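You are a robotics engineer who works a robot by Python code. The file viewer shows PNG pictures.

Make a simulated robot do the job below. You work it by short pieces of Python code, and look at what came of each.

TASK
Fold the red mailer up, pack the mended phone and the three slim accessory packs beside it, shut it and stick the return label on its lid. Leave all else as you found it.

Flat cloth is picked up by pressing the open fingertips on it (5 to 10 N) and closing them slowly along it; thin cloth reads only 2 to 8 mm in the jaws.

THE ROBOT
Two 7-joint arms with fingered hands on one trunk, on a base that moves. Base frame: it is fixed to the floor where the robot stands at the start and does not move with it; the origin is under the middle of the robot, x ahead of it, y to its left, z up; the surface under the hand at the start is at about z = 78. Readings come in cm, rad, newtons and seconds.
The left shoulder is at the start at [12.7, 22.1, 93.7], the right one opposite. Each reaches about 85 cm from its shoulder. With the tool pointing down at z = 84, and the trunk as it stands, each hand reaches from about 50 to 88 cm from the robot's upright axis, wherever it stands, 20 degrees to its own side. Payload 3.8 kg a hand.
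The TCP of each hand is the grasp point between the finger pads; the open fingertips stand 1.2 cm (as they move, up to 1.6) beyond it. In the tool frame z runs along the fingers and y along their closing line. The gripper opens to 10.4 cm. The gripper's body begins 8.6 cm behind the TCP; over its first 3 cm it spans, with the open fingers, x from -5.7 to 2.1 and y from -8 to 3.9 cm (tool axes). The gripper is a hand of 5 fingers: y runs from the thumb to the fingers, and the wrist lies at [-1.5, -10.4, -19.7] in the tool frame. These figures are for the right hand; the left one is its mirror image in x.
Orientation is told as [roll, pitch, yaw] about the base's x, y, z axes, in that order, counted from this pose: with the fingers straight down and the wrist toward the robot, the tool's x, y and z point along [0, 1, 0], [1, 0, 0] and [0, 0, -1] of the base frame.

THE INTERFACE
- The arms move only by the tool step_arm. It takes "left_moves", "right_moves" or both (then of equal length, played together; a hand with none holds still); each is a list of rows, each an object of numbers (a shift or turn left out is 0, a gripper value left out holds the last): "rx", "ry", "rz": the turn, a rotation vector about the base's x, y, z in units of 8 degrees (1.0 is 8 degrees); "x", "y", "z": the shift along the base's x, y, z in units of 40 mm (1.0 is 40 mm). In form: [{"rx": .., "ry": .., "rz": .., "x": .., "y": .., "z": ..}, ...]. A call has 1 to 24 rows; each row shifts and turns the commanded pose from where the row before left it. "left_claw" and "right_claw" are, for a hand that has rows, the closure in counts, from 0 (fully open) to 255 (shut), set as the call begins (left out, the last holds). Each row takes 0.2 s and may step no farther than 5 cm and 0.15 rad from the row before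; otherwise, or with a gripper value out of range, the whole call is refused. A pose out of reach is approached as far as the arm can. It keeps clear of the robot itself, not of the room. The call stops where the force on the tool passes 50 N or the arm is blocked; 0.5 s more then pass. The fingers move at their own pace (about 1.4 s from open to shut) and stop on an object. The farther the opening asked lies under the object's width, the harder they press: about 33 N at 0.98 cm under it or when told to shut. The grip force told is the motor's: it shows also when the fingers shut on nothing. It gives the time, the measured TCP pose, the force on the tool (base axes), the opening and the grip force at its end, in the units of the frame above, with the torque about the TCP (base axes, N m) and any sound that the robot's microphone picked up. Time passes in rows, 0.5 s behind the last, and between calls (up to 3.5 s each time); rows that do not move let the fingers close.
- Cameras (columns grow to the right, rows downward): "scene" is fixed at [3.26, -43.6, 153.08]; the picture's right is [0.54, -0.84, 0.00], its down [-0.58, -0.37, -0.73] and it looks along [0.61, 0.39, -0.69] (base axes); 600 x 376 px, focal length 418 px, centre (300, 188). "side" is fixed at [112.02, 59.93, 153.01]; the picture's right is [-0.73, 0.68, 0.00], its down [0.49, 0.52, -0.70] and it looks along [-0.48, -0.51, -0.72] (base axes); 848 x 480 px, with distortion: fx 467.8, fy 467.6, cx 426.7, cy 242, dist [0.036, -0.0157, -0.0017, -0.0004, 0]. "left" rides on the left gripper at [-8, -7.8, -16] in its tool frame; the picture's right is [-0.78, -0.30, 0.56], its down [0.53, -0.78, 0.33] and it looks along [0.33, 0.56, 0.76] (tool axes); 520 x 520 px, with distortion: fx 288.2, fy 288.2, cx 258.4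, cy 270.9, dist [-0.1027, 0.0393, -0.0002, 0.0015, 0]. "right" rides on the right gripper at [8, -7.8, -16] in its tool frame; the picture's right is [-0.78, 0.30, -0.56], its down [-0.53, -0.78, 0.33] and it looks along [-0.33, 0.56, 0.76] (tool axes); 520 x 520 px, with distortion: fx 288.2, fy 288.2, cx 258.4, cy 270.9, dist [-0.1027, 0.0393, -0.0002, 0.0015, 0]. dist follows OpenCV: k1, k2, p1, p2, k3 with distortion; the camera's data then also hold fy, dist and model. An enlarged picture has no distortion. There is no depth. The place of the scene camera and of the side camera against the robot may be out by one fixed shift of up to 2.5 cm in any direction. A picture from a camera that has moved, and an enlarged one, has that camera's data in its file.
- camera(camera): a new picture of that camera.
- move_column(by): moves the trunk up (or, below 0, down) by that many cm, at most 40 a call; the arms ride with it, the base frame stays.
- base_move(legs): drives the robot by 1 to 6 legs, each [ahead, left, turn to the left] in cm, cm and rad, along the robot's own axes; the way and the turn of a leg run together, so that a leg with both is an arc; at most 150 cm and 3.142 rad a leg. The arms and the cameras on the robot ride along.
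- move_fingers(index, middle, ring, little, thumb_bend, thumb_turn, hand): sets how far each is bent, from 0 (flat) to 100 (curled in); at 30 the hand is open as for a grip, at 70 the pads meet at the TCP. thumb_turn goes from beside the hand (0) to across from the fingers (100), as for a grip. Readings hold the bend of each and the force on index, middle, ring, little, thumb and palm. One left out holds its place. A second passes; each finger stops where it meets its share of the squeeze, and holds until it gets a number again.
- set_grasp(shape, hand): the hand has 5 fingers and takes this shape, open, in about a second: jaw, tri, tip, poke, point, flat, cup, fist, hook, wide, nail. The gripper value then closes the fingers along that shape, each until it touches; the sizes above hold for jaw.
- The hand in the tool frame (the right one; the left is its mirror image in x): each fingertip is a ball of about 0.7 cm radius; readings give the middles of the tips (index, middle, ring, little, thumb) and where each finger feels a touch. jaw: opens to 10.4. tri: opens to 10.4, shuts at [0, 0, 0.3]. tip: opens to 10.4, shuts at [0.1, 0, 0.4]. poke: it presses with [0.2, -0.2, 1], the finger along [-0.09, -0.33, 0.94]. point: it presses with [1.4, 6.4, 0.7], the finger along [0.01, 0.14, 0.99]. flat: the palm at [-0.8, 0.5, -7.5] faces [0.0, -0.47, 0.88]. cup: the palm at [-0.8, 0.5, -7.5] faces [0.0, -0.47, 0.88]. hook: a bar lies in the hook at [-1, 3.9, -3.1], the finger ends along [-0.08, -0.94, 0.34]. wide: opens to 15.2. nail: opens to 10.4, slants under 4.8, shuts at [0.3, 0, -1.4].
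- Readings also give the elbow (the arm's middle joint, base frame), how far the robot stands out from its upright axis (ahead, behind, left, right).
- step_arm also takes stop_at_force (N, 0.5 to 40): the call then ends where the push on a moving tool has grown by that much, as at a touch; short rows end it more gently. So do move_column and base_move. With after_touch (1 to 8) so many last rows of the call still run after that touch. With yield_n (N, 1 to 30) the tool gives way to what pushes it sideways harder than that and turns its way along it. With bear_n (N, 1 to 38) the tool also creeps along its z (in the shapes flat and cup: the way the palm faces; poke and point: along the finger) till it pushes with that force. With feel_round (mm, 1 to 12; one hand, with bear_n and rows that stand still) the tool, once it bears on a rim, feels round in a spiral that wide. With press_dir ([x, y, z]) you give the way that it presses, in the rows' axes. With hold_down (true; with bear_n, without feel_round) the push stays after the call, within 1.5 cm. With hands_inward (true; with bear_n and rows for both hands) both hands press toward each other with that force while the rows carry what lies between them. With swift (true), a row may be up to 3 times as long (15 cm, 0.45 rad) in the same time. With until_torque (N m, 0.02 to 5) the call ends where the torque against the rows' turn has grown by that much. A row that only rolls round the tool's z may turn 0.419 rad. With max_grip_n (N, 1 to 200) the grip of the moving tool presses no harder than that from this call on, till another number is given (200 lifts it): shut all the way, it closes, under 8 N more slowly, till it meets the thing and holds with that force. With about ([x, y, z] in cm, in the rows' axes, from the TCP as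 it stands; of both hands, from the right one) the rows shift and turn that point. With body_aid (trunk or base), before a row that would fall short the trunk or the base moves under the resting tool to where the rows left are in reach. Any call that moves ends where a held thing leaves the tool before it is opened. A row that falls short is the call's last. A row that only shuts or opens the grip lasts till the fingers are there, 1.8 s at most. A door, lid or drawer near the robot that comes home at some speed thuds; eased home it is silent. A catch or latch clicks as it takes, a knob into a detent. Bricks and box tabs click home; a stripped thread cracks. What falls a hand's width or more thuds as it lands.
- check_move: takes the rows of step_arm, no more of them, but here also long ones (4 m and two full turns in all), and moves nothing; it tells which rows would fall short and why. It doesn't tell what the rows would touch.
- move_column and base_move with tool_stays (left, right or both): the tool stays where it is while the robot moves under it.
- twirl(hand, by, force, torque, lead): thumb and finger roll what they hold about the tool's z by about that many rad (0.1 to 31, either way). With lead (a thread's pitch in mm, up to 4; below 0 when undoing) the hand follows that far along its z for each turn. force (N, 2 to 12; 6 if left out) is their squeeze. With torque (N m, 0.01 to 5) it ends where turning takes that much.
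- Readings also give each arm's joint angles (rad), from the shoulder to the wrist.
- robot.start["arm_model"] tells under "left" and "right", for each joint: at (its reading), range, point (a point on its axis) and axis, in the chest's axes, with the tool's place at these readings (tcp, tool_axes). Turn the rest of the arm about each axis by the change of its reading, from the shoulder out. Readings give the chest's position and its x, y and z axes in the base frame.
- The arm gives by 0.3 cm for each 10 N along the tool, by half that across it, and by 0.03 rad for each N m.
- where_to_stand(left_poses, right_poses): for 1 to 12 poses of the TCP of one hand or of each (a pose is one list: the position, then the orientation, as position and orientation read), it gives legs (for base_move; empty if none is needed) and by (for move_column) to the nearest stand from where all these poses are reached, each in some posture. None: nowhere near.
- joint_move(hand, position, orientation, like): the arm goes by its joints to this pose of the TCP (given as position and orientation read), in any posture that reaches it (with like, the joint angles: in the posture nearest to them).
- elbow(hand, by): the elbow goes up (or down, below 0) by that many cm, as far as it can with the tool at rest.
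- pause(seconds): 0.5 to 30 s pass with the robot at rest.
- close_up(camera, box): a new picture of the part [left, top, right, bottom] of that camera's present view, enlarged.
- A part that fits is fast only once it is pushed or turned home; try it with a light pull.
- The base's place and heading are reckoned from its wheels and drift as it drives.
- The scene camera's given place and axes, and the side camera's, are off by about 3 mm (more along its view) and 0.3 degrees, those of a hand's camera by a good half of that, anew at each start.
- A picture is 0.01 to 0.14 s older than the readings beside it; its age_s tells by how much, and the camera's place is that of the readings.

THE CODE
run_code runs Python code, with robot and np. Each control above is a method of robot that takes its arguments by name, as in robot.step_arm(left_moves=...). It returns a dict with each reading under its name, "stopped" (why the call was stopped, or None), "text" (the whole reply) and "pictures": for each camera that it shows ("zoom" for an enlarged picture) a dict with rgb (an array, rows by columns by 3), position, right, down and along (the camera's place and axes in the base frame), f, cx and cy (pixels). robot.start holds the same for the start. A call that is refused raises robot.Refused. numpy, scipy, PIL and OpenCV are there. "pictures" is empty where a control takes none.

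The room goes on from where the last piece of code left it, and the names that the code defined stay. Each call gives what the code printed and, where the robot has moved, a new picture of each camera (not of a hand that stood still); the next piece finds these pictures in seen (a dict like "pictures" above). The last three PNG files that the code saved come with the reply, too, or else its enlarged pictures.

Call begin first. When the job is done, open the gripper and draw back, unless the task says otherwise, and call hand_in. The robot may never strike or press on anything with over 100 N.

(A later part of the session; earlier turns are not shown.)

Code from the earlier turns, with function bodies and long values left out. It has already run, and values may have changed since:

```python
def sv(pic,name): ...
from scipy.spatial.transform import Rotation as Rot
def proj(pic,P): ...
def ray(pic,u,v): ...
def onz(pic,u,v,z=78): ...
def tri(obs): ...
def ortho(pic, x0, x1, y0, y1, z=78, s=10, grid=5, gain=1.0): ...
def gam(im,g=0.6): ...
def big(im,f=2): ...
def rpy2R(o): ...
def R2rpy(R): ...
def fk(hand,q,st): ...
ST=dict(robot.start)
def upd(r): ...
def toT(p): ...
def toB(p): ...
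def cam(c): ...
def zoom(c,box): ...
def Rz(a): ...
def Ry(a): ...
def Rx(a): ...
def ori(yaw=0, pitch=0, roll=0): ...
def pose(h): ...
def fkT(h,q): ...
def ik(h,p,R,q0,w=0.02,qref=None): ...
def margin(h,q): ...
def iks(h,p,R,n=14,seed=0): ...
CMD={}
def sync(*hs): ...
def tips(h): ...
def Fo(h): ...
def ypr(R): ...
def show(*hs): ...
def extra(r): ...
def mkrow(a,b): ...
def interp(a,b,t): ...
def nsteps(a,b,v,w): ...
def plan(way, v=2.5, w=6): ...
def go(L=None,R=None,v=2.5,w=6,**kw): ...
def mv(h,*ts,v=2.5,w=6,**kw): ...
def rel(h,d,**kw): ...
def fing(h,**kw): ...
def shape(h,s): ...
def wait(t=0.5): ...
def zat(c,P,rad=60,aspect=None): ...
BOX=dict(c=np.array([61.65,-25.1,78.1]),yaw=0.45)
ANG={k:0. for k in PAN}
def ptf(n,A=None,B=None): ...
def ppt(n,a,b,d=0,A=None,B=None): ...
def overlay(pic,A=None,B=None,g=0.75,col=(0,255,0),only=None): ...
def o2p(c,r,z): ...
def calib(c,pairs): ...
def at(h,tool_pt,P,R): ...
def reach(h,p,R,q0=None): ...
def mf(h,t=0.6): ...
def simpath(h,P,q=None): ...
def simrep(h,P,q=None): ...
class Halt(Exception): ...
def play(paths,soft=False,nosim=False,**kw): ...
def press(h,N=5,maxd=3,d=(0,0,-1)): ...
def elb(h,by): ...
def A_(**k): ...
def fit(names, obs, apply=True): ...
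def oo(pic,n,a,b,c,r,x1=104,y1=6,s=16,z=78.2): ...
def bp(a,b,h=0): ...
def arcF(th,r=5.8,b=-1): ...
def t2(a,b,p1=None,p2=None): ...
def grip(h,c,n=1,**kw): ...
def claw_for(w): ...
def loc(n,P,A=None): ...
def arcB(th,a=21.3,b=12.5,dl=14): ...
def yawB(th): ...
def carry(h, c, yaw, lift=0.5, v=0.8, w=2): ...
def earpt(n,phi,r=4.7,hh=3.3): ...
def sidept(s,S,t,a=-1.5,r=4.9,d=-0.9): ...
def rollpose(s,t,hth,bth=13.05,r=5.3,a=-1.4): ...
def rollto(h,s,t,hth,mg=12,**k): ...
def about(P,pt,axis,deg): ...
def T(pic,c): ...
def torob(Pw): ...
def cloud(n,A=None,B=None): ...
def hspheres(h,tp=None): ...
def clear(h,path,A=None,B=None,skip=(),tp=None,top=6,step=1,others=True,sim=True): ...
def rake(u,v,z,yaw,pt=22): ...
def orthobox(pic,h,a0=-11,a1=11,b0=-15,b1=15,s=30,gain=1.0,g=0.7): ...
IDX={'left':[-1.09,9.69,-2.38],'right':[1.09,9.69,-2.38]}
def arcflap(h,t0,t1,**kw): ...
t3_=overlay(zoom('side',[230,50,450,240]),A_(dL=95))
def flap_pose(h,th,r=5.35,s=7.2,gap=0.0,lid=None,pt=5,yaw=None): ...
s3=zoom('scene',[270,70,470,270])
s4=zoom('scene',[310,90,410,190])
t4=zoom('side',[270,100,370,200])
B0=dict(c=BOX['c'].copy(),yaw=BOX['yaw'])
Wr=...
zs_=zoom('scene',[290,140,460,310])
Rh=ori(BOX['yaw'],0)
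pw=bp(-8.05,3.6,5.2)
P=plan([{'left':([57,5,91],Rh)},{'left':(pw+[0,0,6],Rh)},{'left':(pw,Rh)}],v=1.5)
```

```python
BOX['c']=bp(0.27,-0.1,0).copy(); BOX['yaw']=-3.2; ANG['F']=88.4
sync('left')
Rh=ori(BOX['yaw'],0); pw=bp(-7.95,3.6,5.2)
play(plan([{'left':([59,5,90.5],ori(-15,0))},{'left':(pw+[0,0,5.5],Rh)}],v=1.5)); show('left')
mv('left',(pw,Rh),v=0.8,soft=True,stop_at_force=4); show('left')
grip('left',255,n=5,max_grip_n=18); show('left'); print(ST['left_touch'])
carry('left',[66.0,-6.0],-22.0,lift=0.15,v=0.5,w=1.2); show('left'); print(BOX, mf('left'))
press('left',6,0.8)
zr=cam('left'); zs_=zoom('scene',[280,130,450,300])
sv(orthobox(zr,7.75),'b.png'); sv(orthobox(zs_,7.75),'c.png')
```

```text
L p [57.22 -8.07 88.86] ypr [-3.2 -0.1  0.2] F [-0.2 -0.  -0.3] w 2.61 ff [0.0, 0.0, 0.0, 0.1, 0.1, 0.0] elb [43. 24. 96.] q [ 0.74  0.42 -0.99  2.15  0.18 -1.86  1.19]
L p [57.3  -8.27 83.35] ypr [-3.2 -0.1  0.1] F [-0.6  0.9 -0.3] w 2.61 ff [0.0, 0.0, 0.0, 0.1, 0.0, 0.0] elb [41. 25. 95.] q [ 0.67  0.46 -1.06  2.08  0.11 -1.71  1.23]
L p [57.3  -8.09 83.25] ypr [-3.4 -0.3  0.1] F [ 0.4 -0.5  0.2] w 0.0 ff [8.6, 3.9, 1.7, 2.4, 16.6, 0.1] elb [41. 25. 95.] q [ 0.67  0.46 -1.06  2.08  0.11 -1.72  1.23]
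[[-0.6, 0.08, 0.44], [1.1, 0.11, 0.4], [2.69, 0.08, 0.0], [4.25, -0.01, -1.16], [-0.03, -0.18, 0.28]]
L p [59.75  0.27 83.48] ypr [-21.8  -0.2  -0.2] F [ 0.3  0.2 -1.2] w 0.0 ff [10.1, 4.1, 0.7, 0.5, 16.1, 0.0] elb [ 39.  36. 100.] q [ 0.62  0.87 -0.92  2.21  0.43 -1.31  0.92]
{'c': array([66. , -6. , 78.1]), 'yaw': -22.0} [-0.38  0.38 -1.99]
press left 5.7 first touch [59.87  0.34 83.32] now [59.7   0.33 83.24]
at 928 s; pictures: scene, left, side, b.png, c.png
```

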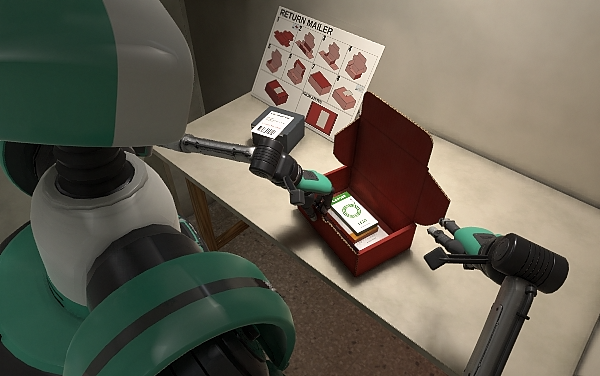

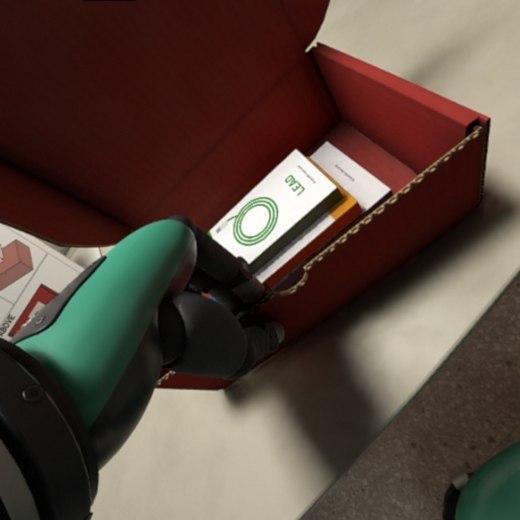

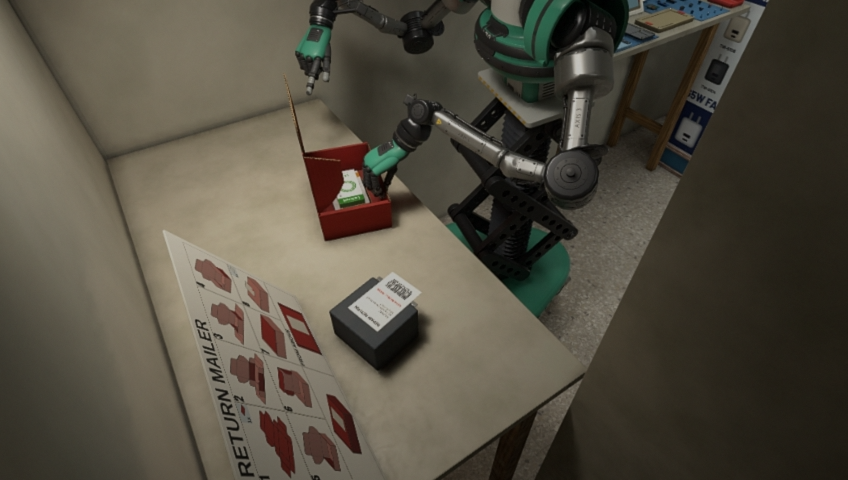

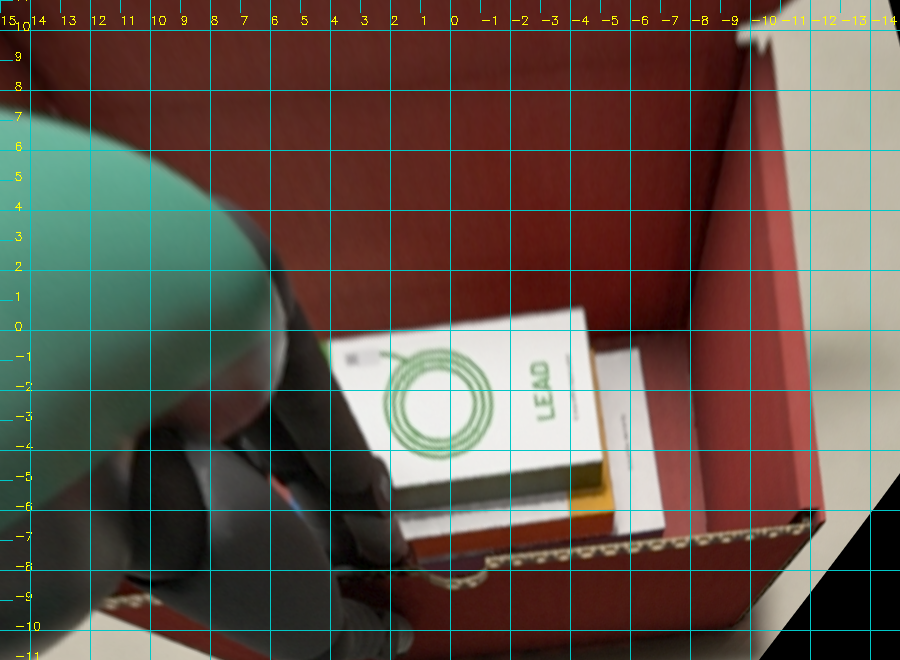

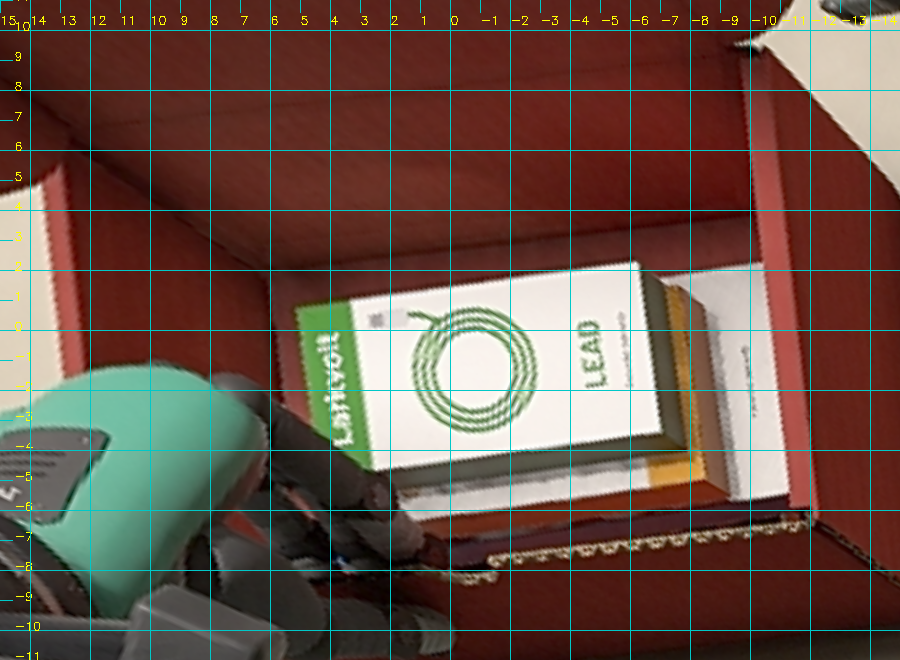

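```python
BOX['c']=bp(0.22,0.67,0).copy(); BOX['yaw']=-15.5
rel('left',[0,0,0.2])
carry('left',[66.3,-5.8],-22.5,lift=0.1,v=0.4,w=1.0); show('left')
press('left',7,0.8)
zr=cam('left'); zs_=zoom('scene',[280,130,450,300])
sv(orthobox(zr,7.75),'b.png'); sv(orthobox(zs_,7.75),'c.png')
```

```text
L p [60.48  0.78 83.2 ] ypr [-28.3   0.1  -0.1] F [-0.6  0.4  1.8] w 0.0 ff [14.0, 2.4, 0.3, 0.1, 17.3, 0.0] elb [ 39.  37. 101.] q [ 0.63  0.92 -0.91  2.19  0.51 -1.2   0.79]
press left 7.6 first touch [60.5   0.79 83.21] now [60.54  0.58 83.15]
at 935 s; pictures: scene, left, side, b.png, c.png
```

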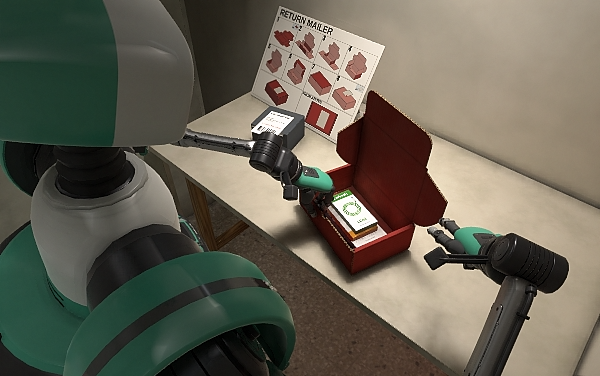

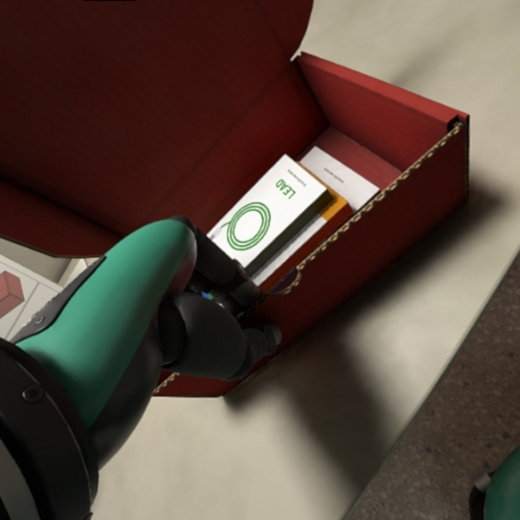

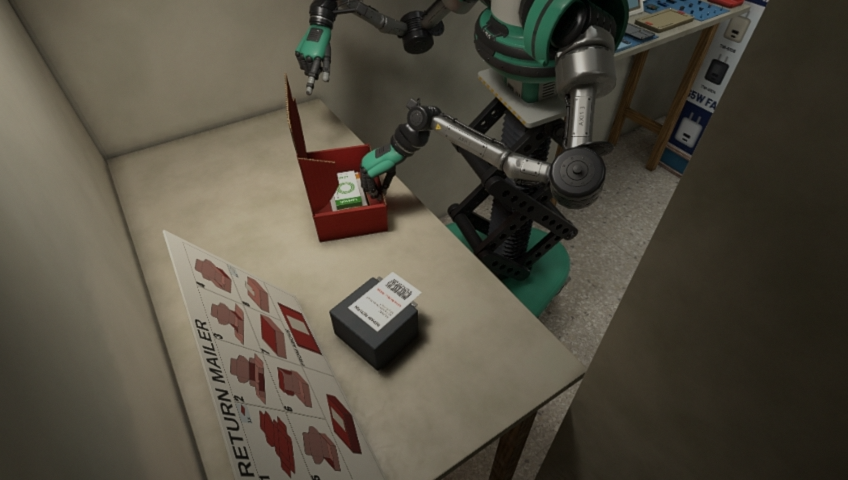

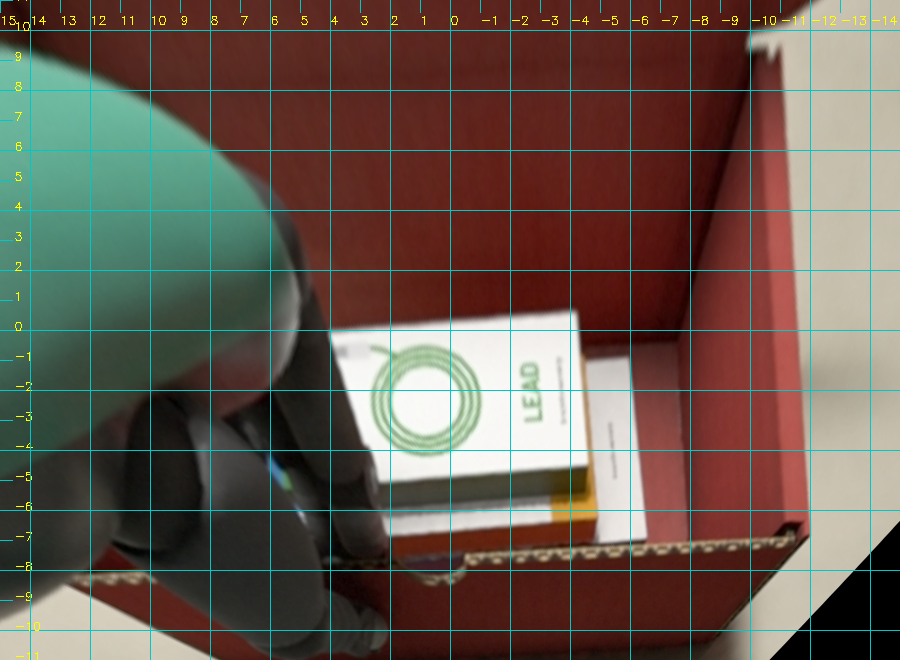

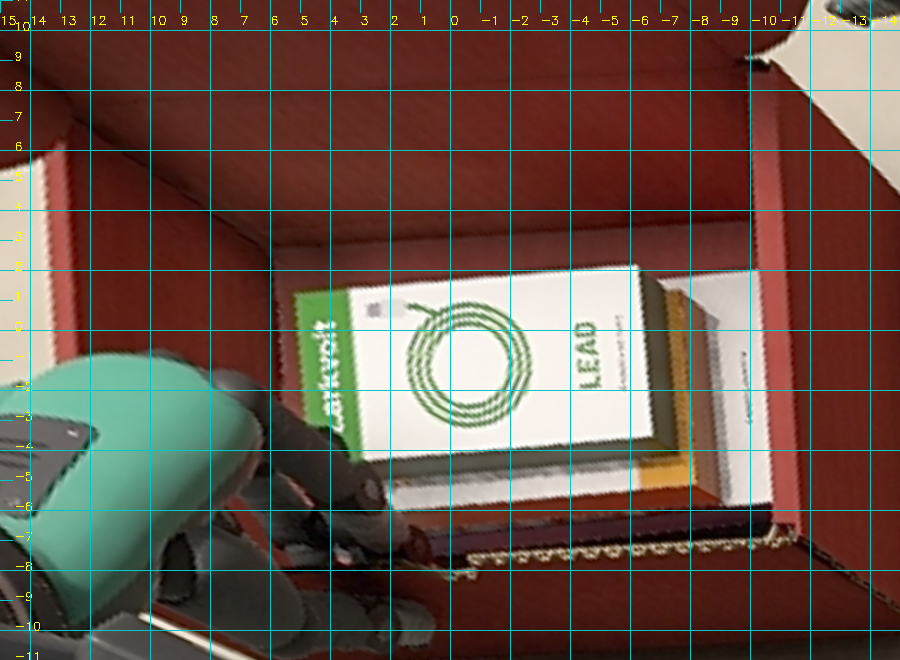

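```python
BOX['c']=bp(0.38,0.83,0).copy(); BOX['yaw']=-19.2; print(BOX)
sv(overlay(zoom('scene',[280,60,520,300])),'a.png'); sv(overlay(zoom('side',[230,50,450,250])),'b.png')
IDX['right']=[1.2,9.62,-2.45]
sync('right')
pt=-5
Wr=[{'right':([63,-37,94],ori(60,0))},{'right':flap_pose('right',0,r=8.7,gap=2.0,pt=pt)},{'right':flap_pose('right',0,gap=1.5,pt=pt)}]+[{'right':flap_pose('right',t,pt=pt)} for t in (0,20,35,50,65,80,95,110,134)]
P=plan(Wr,v=1.5,w=6); simrep('right',P['right'])
so=simpath('right',P['right']); print('  wrist v min',min(o[2][1] for o in so))
clear('right',plan(Wr[:3],v=1)['right'])
for t in (0,35,65,95,134):
    print(t,np.round(flap_pose('right',t,pt=pt)[0],1),end=' '); clear('right',[flap_pose('right',t,pt=pt)],A=A_(dR=t),sim=False,top=4)
print('cams',[np.round(p+R@np.array([8,-7.8,-16]),1) for p,R in (flap_pose('right',134,pt=pt),)], np.round(CMD['left'][0]+CMD['left'][1]@np.array([-8,-7.8,-16]),1))
```

```text
{'c': array([66.97, -5.18, 78.1 ]), 'yaw': -19.2}
sim right err 0.08 elb v -44.5 -35.1 z 96.1 end [ 30. -39.  96.] wr zmin 111.6 marg [1.46 0.6  2.   0.16 1.58 0.23 1.21] q [ 0.71  0.41 -0.45  1.83  0.89 -1.61 -0.28]
  wrist v min -47.1216174439619
clear right [('idx-dR', 1.5, 20), ('thumb-dR', 2.2, 20), ('kn1-dR', 4.9, 20), ('idx-lid', 5.1, 20), ('kn2-dR', 6.2, 20), ('palm1-dR', 7.1, 20)]
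0 [ 71.1 -33.5  91.2] clear right [('idx-dR', 0.1, 0), ('thumb-dR', 2.3, 0), ('kn1-dR', 4.0, 0), ('idx-lid', 4.7, 0)]
35 [ 67.6 -32.1  91.5] clear right [('idx-dR', 0.1, 0), ('thumb-dR', 2.8, 0), ('idx-lid', 4.7, 0), ('kn1-dR', 4.9, 0)]
65 [ 64.3 -29.5  91.6] clear right [('idx-dR', 0.1, 0), ('thumb-dR', 3.4, 0), ('idx-lid', 4.7, 0), ('kn1-dR', 5.5, 0)]
95 [ 62.4 -26.1  91.7] clear right [('idx-dR', 0.1, 0), ('thumb-dR', 3.9, 0), ('idx-lid', 4.7, 0), ('kn1-dR', 5.9, 0)]
134 [ 61.9 -21.6  91.6] clear right [('idx-dR', 0.1, 0), ('idx-lid', 3.7, 0), ('thumb-dR', 4.5, 0), ('kn2-dR', 4.8, 0)]
cams [array([ 51.7, -20.4, 108.2])] [49.8 -3.  98.6]
at 935 s; pictures: a.png, b.png
```

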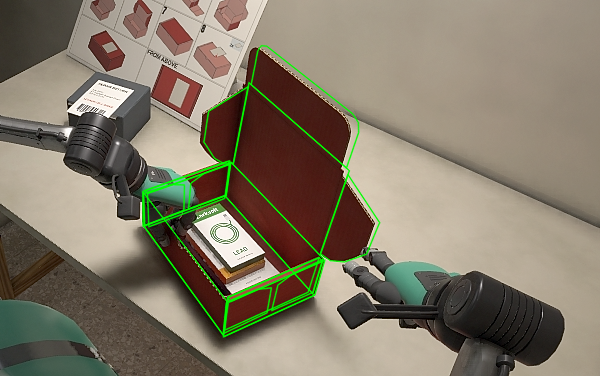

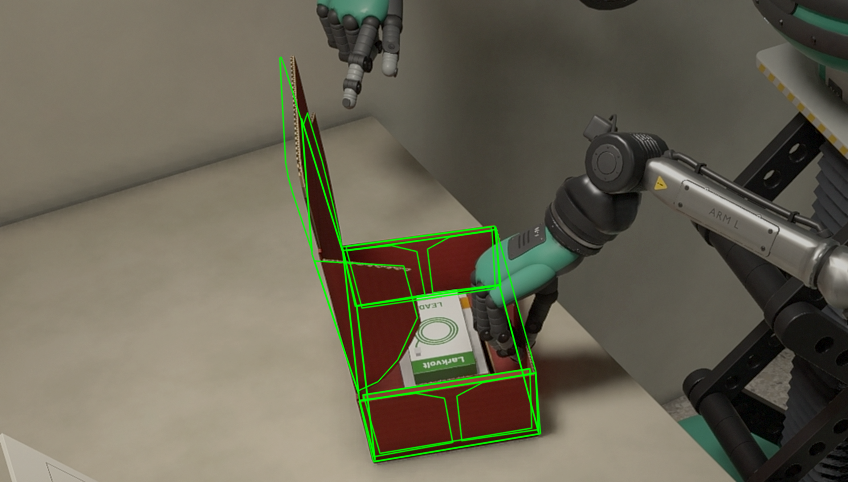

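```python
ANG['lid']=-1.8; ANG['tuck']=2
play(plan(Wr[:3],v=1.8,w=6)); show('right')
play(arcflap('right',0,95,pt=pt),soft=True,stop_at_force=9); show('right')
s2=zoom('scene',[300,80,500,280]); t2_=zoom('side',[240,50,420,230])
play(arcflap('right',95,130,pt=pt,r=5.2),soft=True,stop_at_force=9); show('right')
s3=zoom('scene',[300,80,500,280]); t3_=zoom('side',[240,50,420,230])
play(arcflap('right',130,75,pt=pt,r=5.2),soft=True,stop_at_force=9)
mv('right',flap_pose('right',70,gap=3,pt=pt)); show('right')
s4=zoom('scene',[300,80,500,280]); t4=zoom('side',[240,50,420,230]); r4=cam('right')
sv(np.hstack([overlay(s3,A_(dR=131)),overlay(s4,A_(dR=90))]),'a.png'); sv(np.vstack([overlay(t3_,A_(dR=131)),overlay(t4,A_(dR=90))]),'b.png'); sv(overlay(r4,A_(dR=90)),'c.png')
```

```text
R p [ 72.59 -34.09  91.04] ypr [84.5 -5.2  0.1] F [ 0.3 -0.2 -0.5] w 3.89 ff [0.0, 0.0, 0.0, 0.0, 0.1, 0.0] elb [ 41. -36. 111.] q [ 1.36  0.23 -0.53  0.51  1.14 -1.7  -1.57]
R p [ 63.13 -28.27  91.65] ypr [63.6 -4.3  0.3] F [ 1.2 -4.8  2.1] w 4.31 ff [5.4, 0.0, 0.1, 0.1, 1.2, 0.1] elb [ 31. -41.  98.] q [ 0.81  0.46 -0.37  1.58  1.12 -1.69 -0.78]
  >> stopped in row 8 (right hand): the held thing left the tool; the commanded pose is now the measured one
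R p [ 62.32 -25.16  91.67] ypr [53.9 -5.  -0.1] F [ 1.9 -1.6  2.5] w 4.14 ff [3.1, 0.0, 0.0, 0.0, 0.2, 0.1] elb [ 30. -40.  97.] q [ 0.74  0.44 -0.4   1.73  1.01 -1.65 -0.53]
Traceback (most recent call last):
  File "code130", line 5, in <module>
    play(arcflap('right',95,130,pt=pt,r=5.2),soft=True,stop_at_force=9); show('right')
    ~~~~^^^^^^^^^^^^^^^^^^^^^^^^^^^^^^^^^^^^^^^^^^^^^^^^^^^^^^^^^^^^^^^
  File "code16", line 42, in play
    show(*paths.keys());raise Halt(r['stopped'])
                        ^^^^^^^^^^^^^^^^^^^^^^^^
Halt: stopped in row 8 (right hand): the held thing left the tool; the commanded pose is now the measured one
at 946 s; pictures: scene, right, left, side, 858_zoom.png, 859_zoom.png
```

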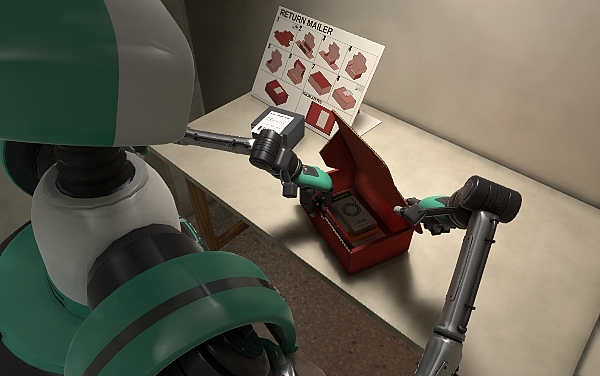

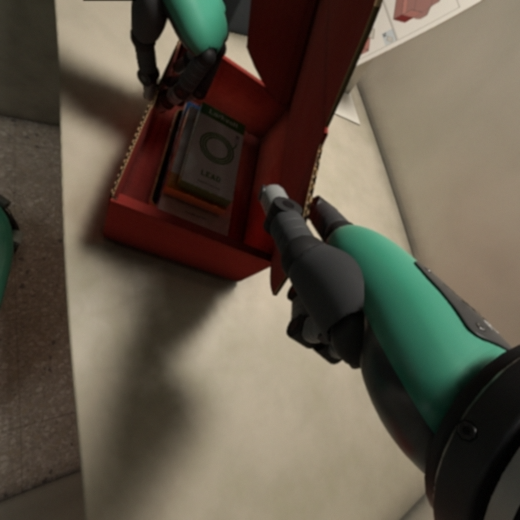

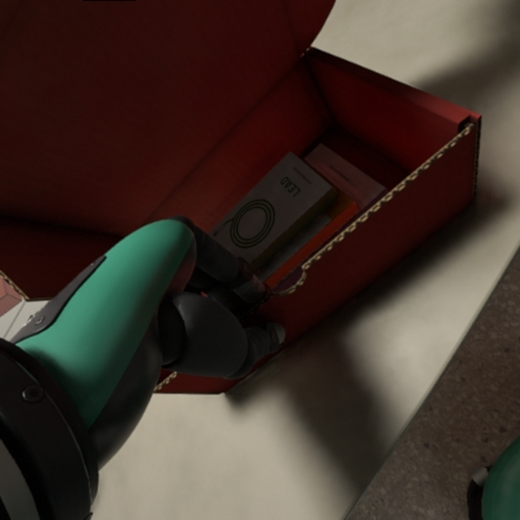

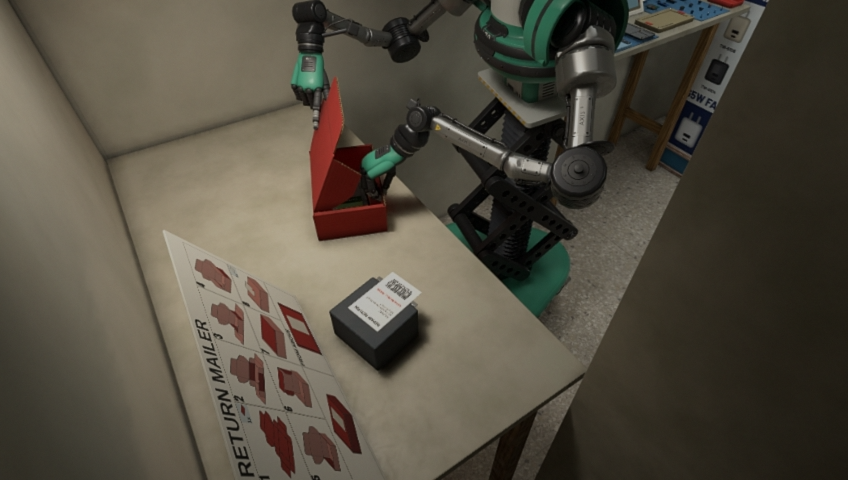

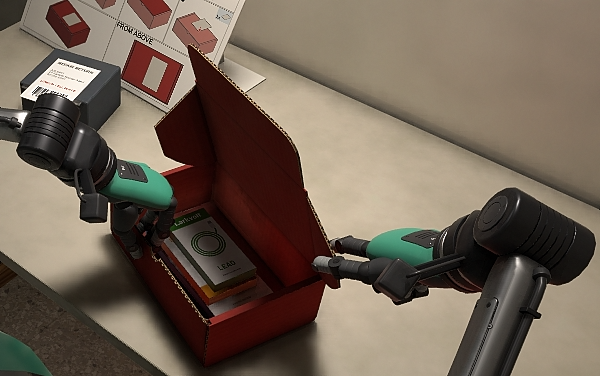

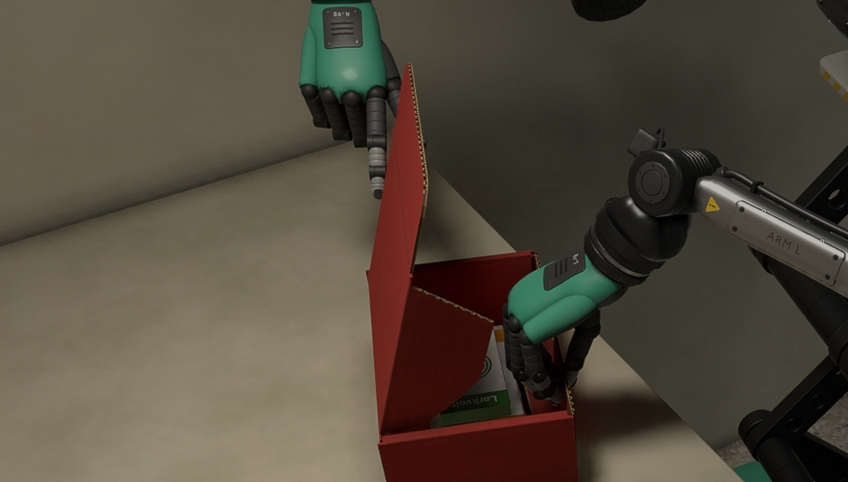

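```python
sv(overlay(zoom('side',[240,50,420,250]),A_(lid=32)),'c.png')
eb=bp(0,1,0)-bp(0,0,0); ea=bp(1,0,0)-bp(0,0,0)
rel('right',1.5*ea-3*eb,v=0.6,soft=True,stop_at_force=9); show('right')
rel('right',2.5*ea-6*eb,v=0.8,soft=True,stop_at_force=9); show('right','left')
s4=zoom('scene',[280,60,520,300]); t4=zoom('side',[230,50,450,250])
sv(overlay(s4),'a.png'); sv(overlay(t4),'b.png')
```

```text
R p [ 62.81 -28.51  91.52] ypr [54.3 -5.2 -0.1] F [ 1.3 -0.2  0.9] w 3.96 ff [0.4, 0.1, 0.0, 0.1, 0.0, 0.0] elb [ 30. -41.  98.] q [ 0.75  0.48 -0.36  1.68  1.05 -1.65 -0.61]
R p [ 62.95 -34.94  91.62] ypr [54.4 -5.3 -0.2] F [ 0.4  0.1 -0.5] w 3.92 ff [0.1, 0.0, 0.0, 0.0, 0.0, 0.1] elb [ 29. -43.  99.] q [ 0.77  0.55 -0.29  1.57  1.12 -1.67 -0.75]
L p [60.63  0.99 83.15] ypr [-29.   -0.1  -0.2] F [ 0.6  0.  -0.6] w 0.0 ff [10.8, 1.6, 3.3, 0.0, 15.5, 0.1] elb [ 39.  38. 101.] q [ 0.63  0.93 -0.9   2.18  0.53 -1.19  0.77]
at 951 s; pictures: scene, right, side, c.png, a.png, b.png
```

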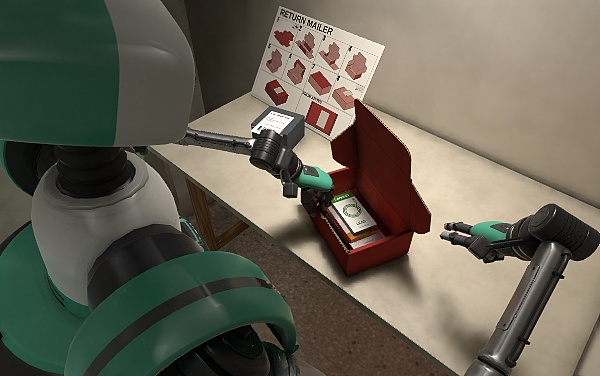

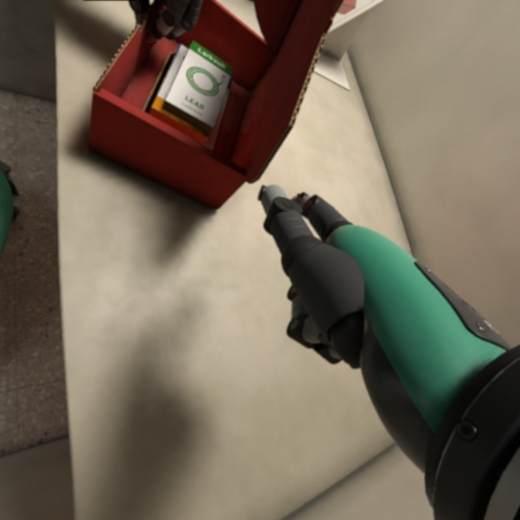

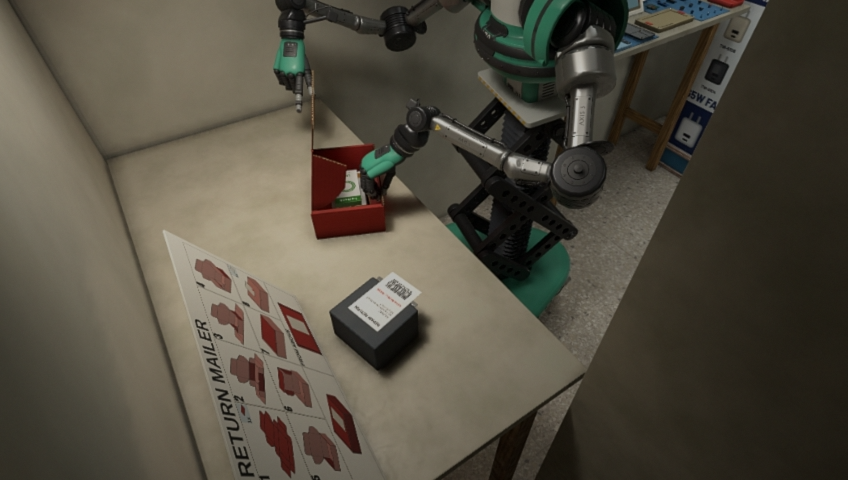

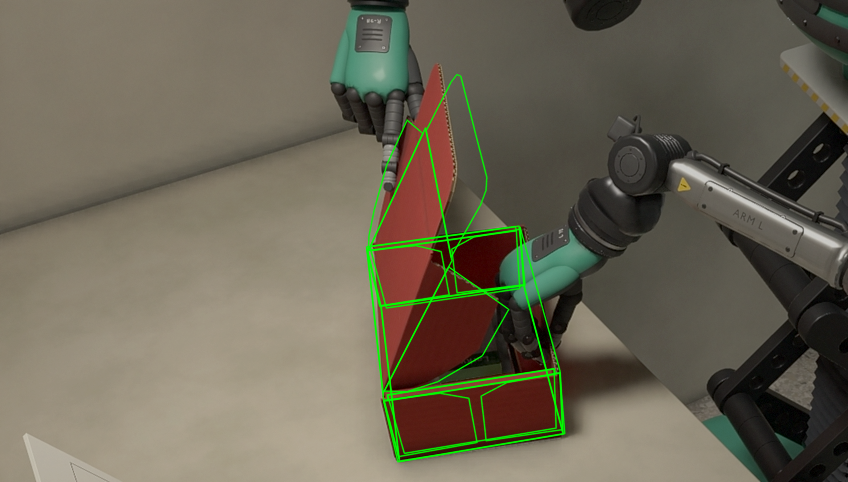

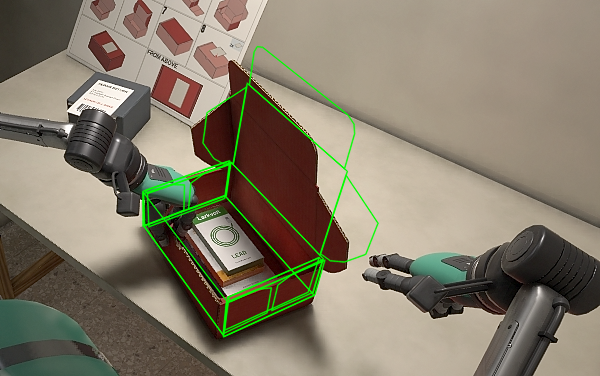

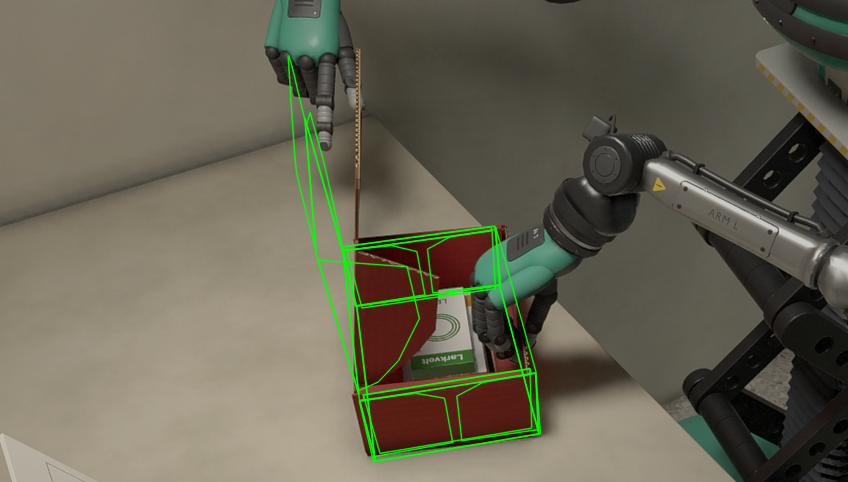

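```python
ANG['lid']=10; ANG['dR']=20
fit(['u','v','yaw','lid','dL','dR'],[(s4,'dL',27.7,17.8,191,126),(s4,'dL',22.2,17.8,193,152),(s4,'dR',27.7,-17.8,349,243),(s4,'dR',22.2,-17.8,346,268),(s4,'lid',30.75,-11.05,319,187),
 (s4,'SR',-7.95,-12.1,219,335),(s4,'SR',7.95,-12.1,313,298),(s4,'SR',-7.95,-19.8,220,301),
 (t4,'SL',7.95,19.8,353,395),(t4,'SL',-7.95,19.8,533,371),(t4,'SL',7.95,12.1,367,455),(t4,'SL',-7.95,12.1,536,432),(t4,'dL',27.7,17.8,437,277)])
sv(overlay(s4),'a.png'); sv(overlay(t4),'b.png'); sv(overlay(cam('right')),'c.png'); print(BOX)
```

```text
{'u': 66.67, 'v': -5.38, 'yaw': -22.06, 'lid': 11.9, 'dL': 89.24, 'dR': 6.97} res [0.06 0.33 0.28 0.04 0.28 0.46 0.26 0.43 0.13 0.34 0.2  0.24 0.38]
{'c': array([66.67, -5.38, 78.1 ]), 'yaw': np.float64(-22.06380319685371)}
at 951 s; pictures: a.png, b.png, c.png
```

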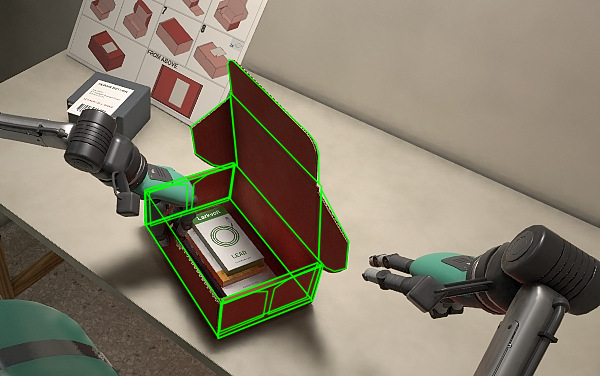

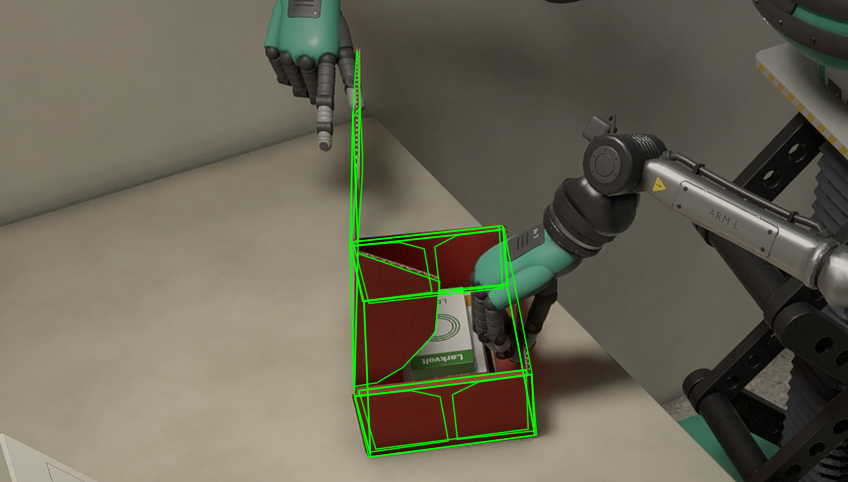

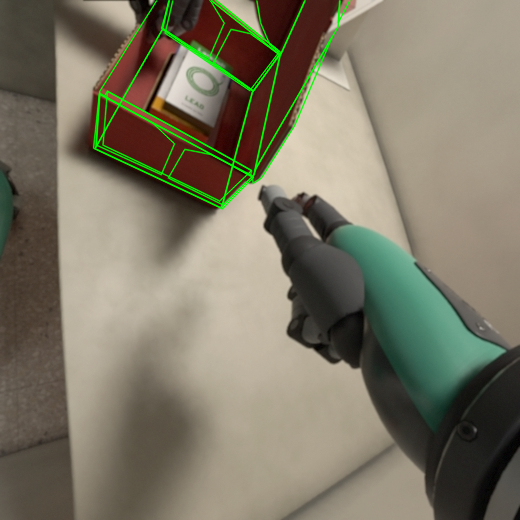

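```python
def tuck_pose(st,lid,tuck,b=0.0,hp=None,d=0.0):
    A=A_(lid=lid,tuck=tuck)
    Pt=ppt('tuck',30.75+st,b,d,A)
    pitch=(lid+(ANG['B']-90)+tuck) if hp is None else hp
    Rr=ori(BOX['yaw'],pitch)
    return (Pt-Rr@np.array([0,0,0.35]),Rr)
tpj=[[-0.6,2.05,0.4],[1.1,2.05,0.4],[2.75,2.1,0],[4.25,2.1,-1.3],[0,-2.1,0.3]]
for b_ in (-1,3):
    W=[{'left':(CMD['left'][0]+[0,0,6],CMD['left'][1])},{'left':([56,2,102],ori(-25,20))},{'left':([62,-2,111],ori(-22,20))},{'left':tuck_pose(9.5,11.9,2,b_)},{'left':tuck_pose(0.3,11.9,2,b_)}]
    P=plan(W,v=1.5); simrep('left',P['left']); clear('left',P['left'],tp=tpj,skip=('table',))
    print(np.round(tuck_pose(9.5,11.9,2,b_)[0],1),np.round(tuck_pose(0.3,11.9,2,b_)[0],1))
    W+= [{'left':tuck_pose(4.5,11.9,2,b_)}]+[{'left':tuck_pose(4.5,8,t,b_,hp=8+t*0.75)} for t in (20,40,60,80,100)]
    P=plan(W,v=1.5); simrep('left',P['left'])
```

```text
sim left err 4.89 elb v 25.6 39.4 z 100.9 end [ 48.  27. 104.] wr zmin 103.8 marg [1.71 0.93 1.66 0.   2.22 0.29 2.02] q [ 1.1   0.56 -0.9   1.97  0.5  -1.48  0.87]
clear left [('palm1-tuck', -0.2, 34), ('palm2-tuck', -0.1, 34), ('kn3-tuck', 1.0, 34), ('lit-tuck', 1.1, 34), ('idx-F', 1.1, 0), ('ring-tuck', 1.2, 33)]
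[ 68.9  -7.4 110.4] [ 70.8  -8.2 101.4]
sim left err 4.89 elb v 25.6 39.4 z 96.0 end [38. 33. 96.] wr zmin 91.5 marg [1.69 0.93 1.45 0.   1.31 0.29 0.95] q [ 0.54  0.71 -1.12  1.96 -1.56 -1.07  2.05]
sim left err 4.89 elb v 28.5 39.4 z 100.9 end [ 47.  30. 104.] wr zmin 103.8 marg [1.75 1.02 1.67 0.   2.17 0.29 2.02] q [ 1.06  0.65 -0.83  1.98  0.55 -1.43  0.8 ]
clear left [('palm1-tuck', -0.2, 34), ('palm2-tuck', -0.1, 34), ('kn3-tuck', 1.0, 34), ('lit-tuck', 1.1, 34), ('idx-F', 1.1, 0), ('ring-tuck', 1.2, 33)]
[ 70.4  -3.7 110.4] [ 72.3  -4.4 101.4]
sim left err 4.89 elb v 28.5 39.4 z 95.1 end [34. 34. 95.] wr zmin 91.5 marg [1.49 1.02 1.67 0.   1.2  0.29 0.85] q [ 0.35  0.73 -0.87  1.98 -1.66 -0.92  2.15]
at 951 s; pictures: none, as the robot has not moved
```

```python
grip('left',claw_for(2.4),n=3,max_grip_n=200); sync('left')
W=[{'left':(CMD['left'][0]+[0,0,5],CMD['left'][1])},{'left':([62,-3,97],ori(-22,3))},{'left':([62.8,-4.5,110],ori(-22,8))},{'left':tuck_pose(9.8,11.9,2,-1)}]
P=plan(W,v=1.5); simrep('left',P['left']); clear('left',P['left'],skip=('table',))
play(P); show('left')
pl=cam('left'); sv(overlay(pl),'a.png'); t4=zoom('side',[230,20,450,220]); sv(overlay(t4),'b.png')
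```

```text
sim left err 0.0 elb v 25.1 37.2 z 101.2 end [ 50.  25. 108.] wr zmin 104.0 marg [1.72 0.9  1.68 0.24 2.13 0.14 2.08] q [ 1.25  0.5  -0.78  2.    0.62 -1.7   0.82]
clear left [('idx-F', 1.1, 0), ('thumb-F', 1.1, 1), ('mid-F', 1.2, 0), ('ring-F', 1.3, 0), ('lit-F', 1.7, 0), ('idx-tuck', 2.1, 23)]
L p [ 68.84  -7.29 110.6 ] ypr [-22.   12.7   0.2] F [-0.4  0.3  1.1] w 2.1 ff [0.1, 0.0, 0.0, 0.0, 0.0, 0.1] elb [ 50.  25. 108.] q [ 1.25  0.51 -0.77  1.99  0.66 -1.68  0.77]
at 959 s; pictures: scene, left, side, a.png, b.png
```

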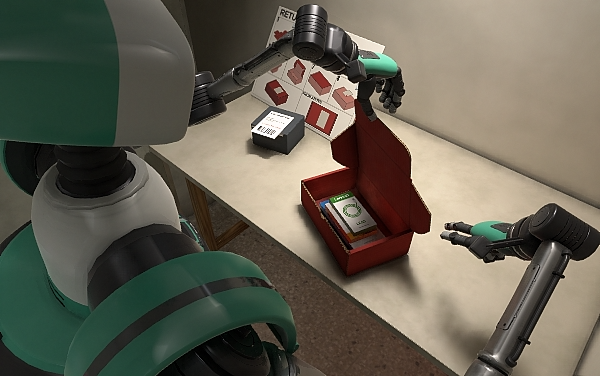

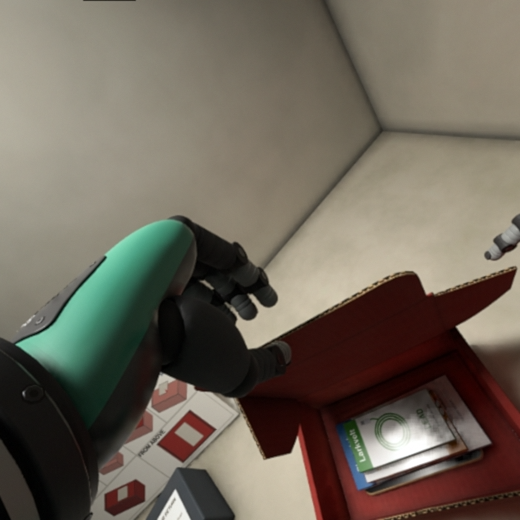

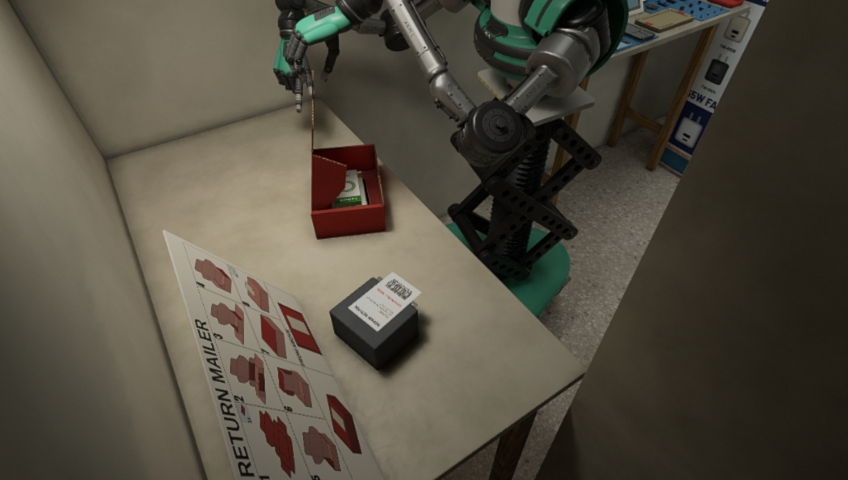

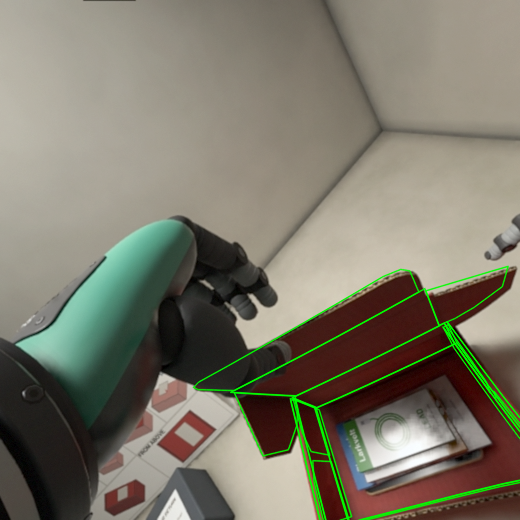

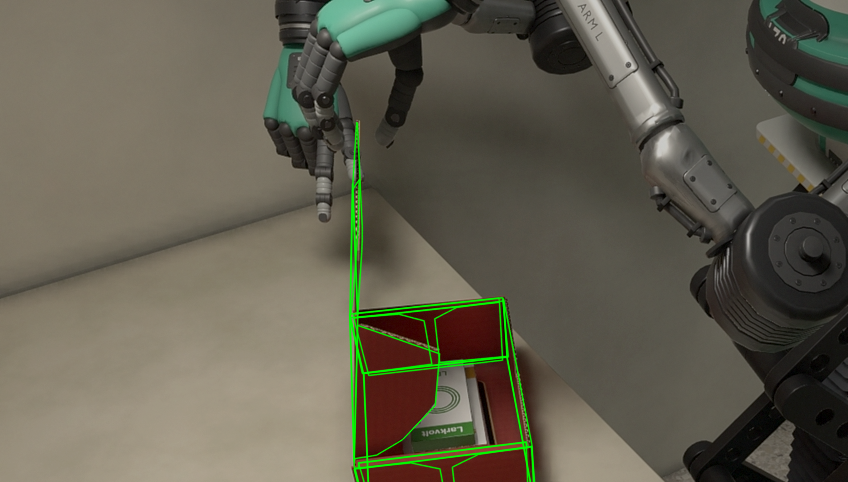

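```python
mv('left',tuck_pose(0.5,11.9,2,-1),v=0.8,soft=True,stop_at_force=3); show('left')
grip('left',255,n=5,max_grip_n=16); show('left'); print(ST['left_touch'])
st0=loc('tuck',pose('left')[0]+pose('left')[1]@np.array([0,0,0.35])); print(st0)
hinge=ppt('lid',15.5,0,0); axb=bp(0,1,0)-bp(0,0,0)
def hinge_rot(Pz,deg):  # deg>0 closes the lid
    Rr=Rot.from_rotvec(-axb*np.radians(deg)).as_matrix()
    return (hinge+Rr@(Pz[0]-hinge),Rr@Pz[1])
P0_=CMD['left']
print(np.round(hinge_rot(P0_,-8)[0],2),np.round(tuck_pose(0.5,3.9,2,-1)[0],2))
mv('left',hinge_rot(P0_,-4),hinge_rot(P0_,-8),v=0.4,w=1.5,soft=True,stop_at_force=6); show('left'); print(mf('left'))
ANG['lid']=3.9
press('left',3.5,0.5)
t4=zoom('side',[230,20,450,250]); sv(overlay(t4),'b.png'); sv(overlay(zoom('scene',[280,40,520,300])),'a.png')
```

```text
L p [ 70.84  -8.03 101.48] ypr [-22.   12.6   0.2] F [-0.3  0.4  0.2] w 2.1 ff [0.1, 0.0, 0.0, 0.0, 0.0, 0.0] elb [ 48.  27. 104.] q [ 1.09  0.56 -0.87  1.96  0.52 -1.48  0.8 ]
L p [ 70.87  -8.02 101.51] ypr [-22.3  12.6   0.5] F [-0.1  1.   1.5] w 0.0 ff [8.6, 2.5, 3.2, 3.1, 17.9, 0.1] elb [ 48.  27. 104.] q [ 1.09  0.56 -0.87  1.96  0.53 -1.48  0.79]
[[-0.73, -0.07, 0.4], [1.14, 0.0, 0.28], [2.81, 0.09, 0.12], [4.23, 0.11, -1.25], [0.02, -0.3, 0.39]]
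[31.15 -0.87 -0.  ]
[ 72.86  -8.97 101.88] [ 72.86  -8.97 101.88]
L p [ 73.05  -8.87 101.9 ] ypr [-22.3   5.    0.3] F [-0.8 -0.7 -3.2] w 0.0 ff [9.5, 2.8, 2.0, 0.6, 15.1, 0.0] elb [ 50.  23. 106.] q [ 1.18  0.46 -0.86  1.75  0.63 -1.54  0.7 ]
[-0.11 -0.02 -2.35]
press left 4.1 first touch [ 72.96  -8.98 101.69] now [ 72.87  -8.93 101.69]
at 970 s; pictures: scene, left, side, b.png, a.png
```

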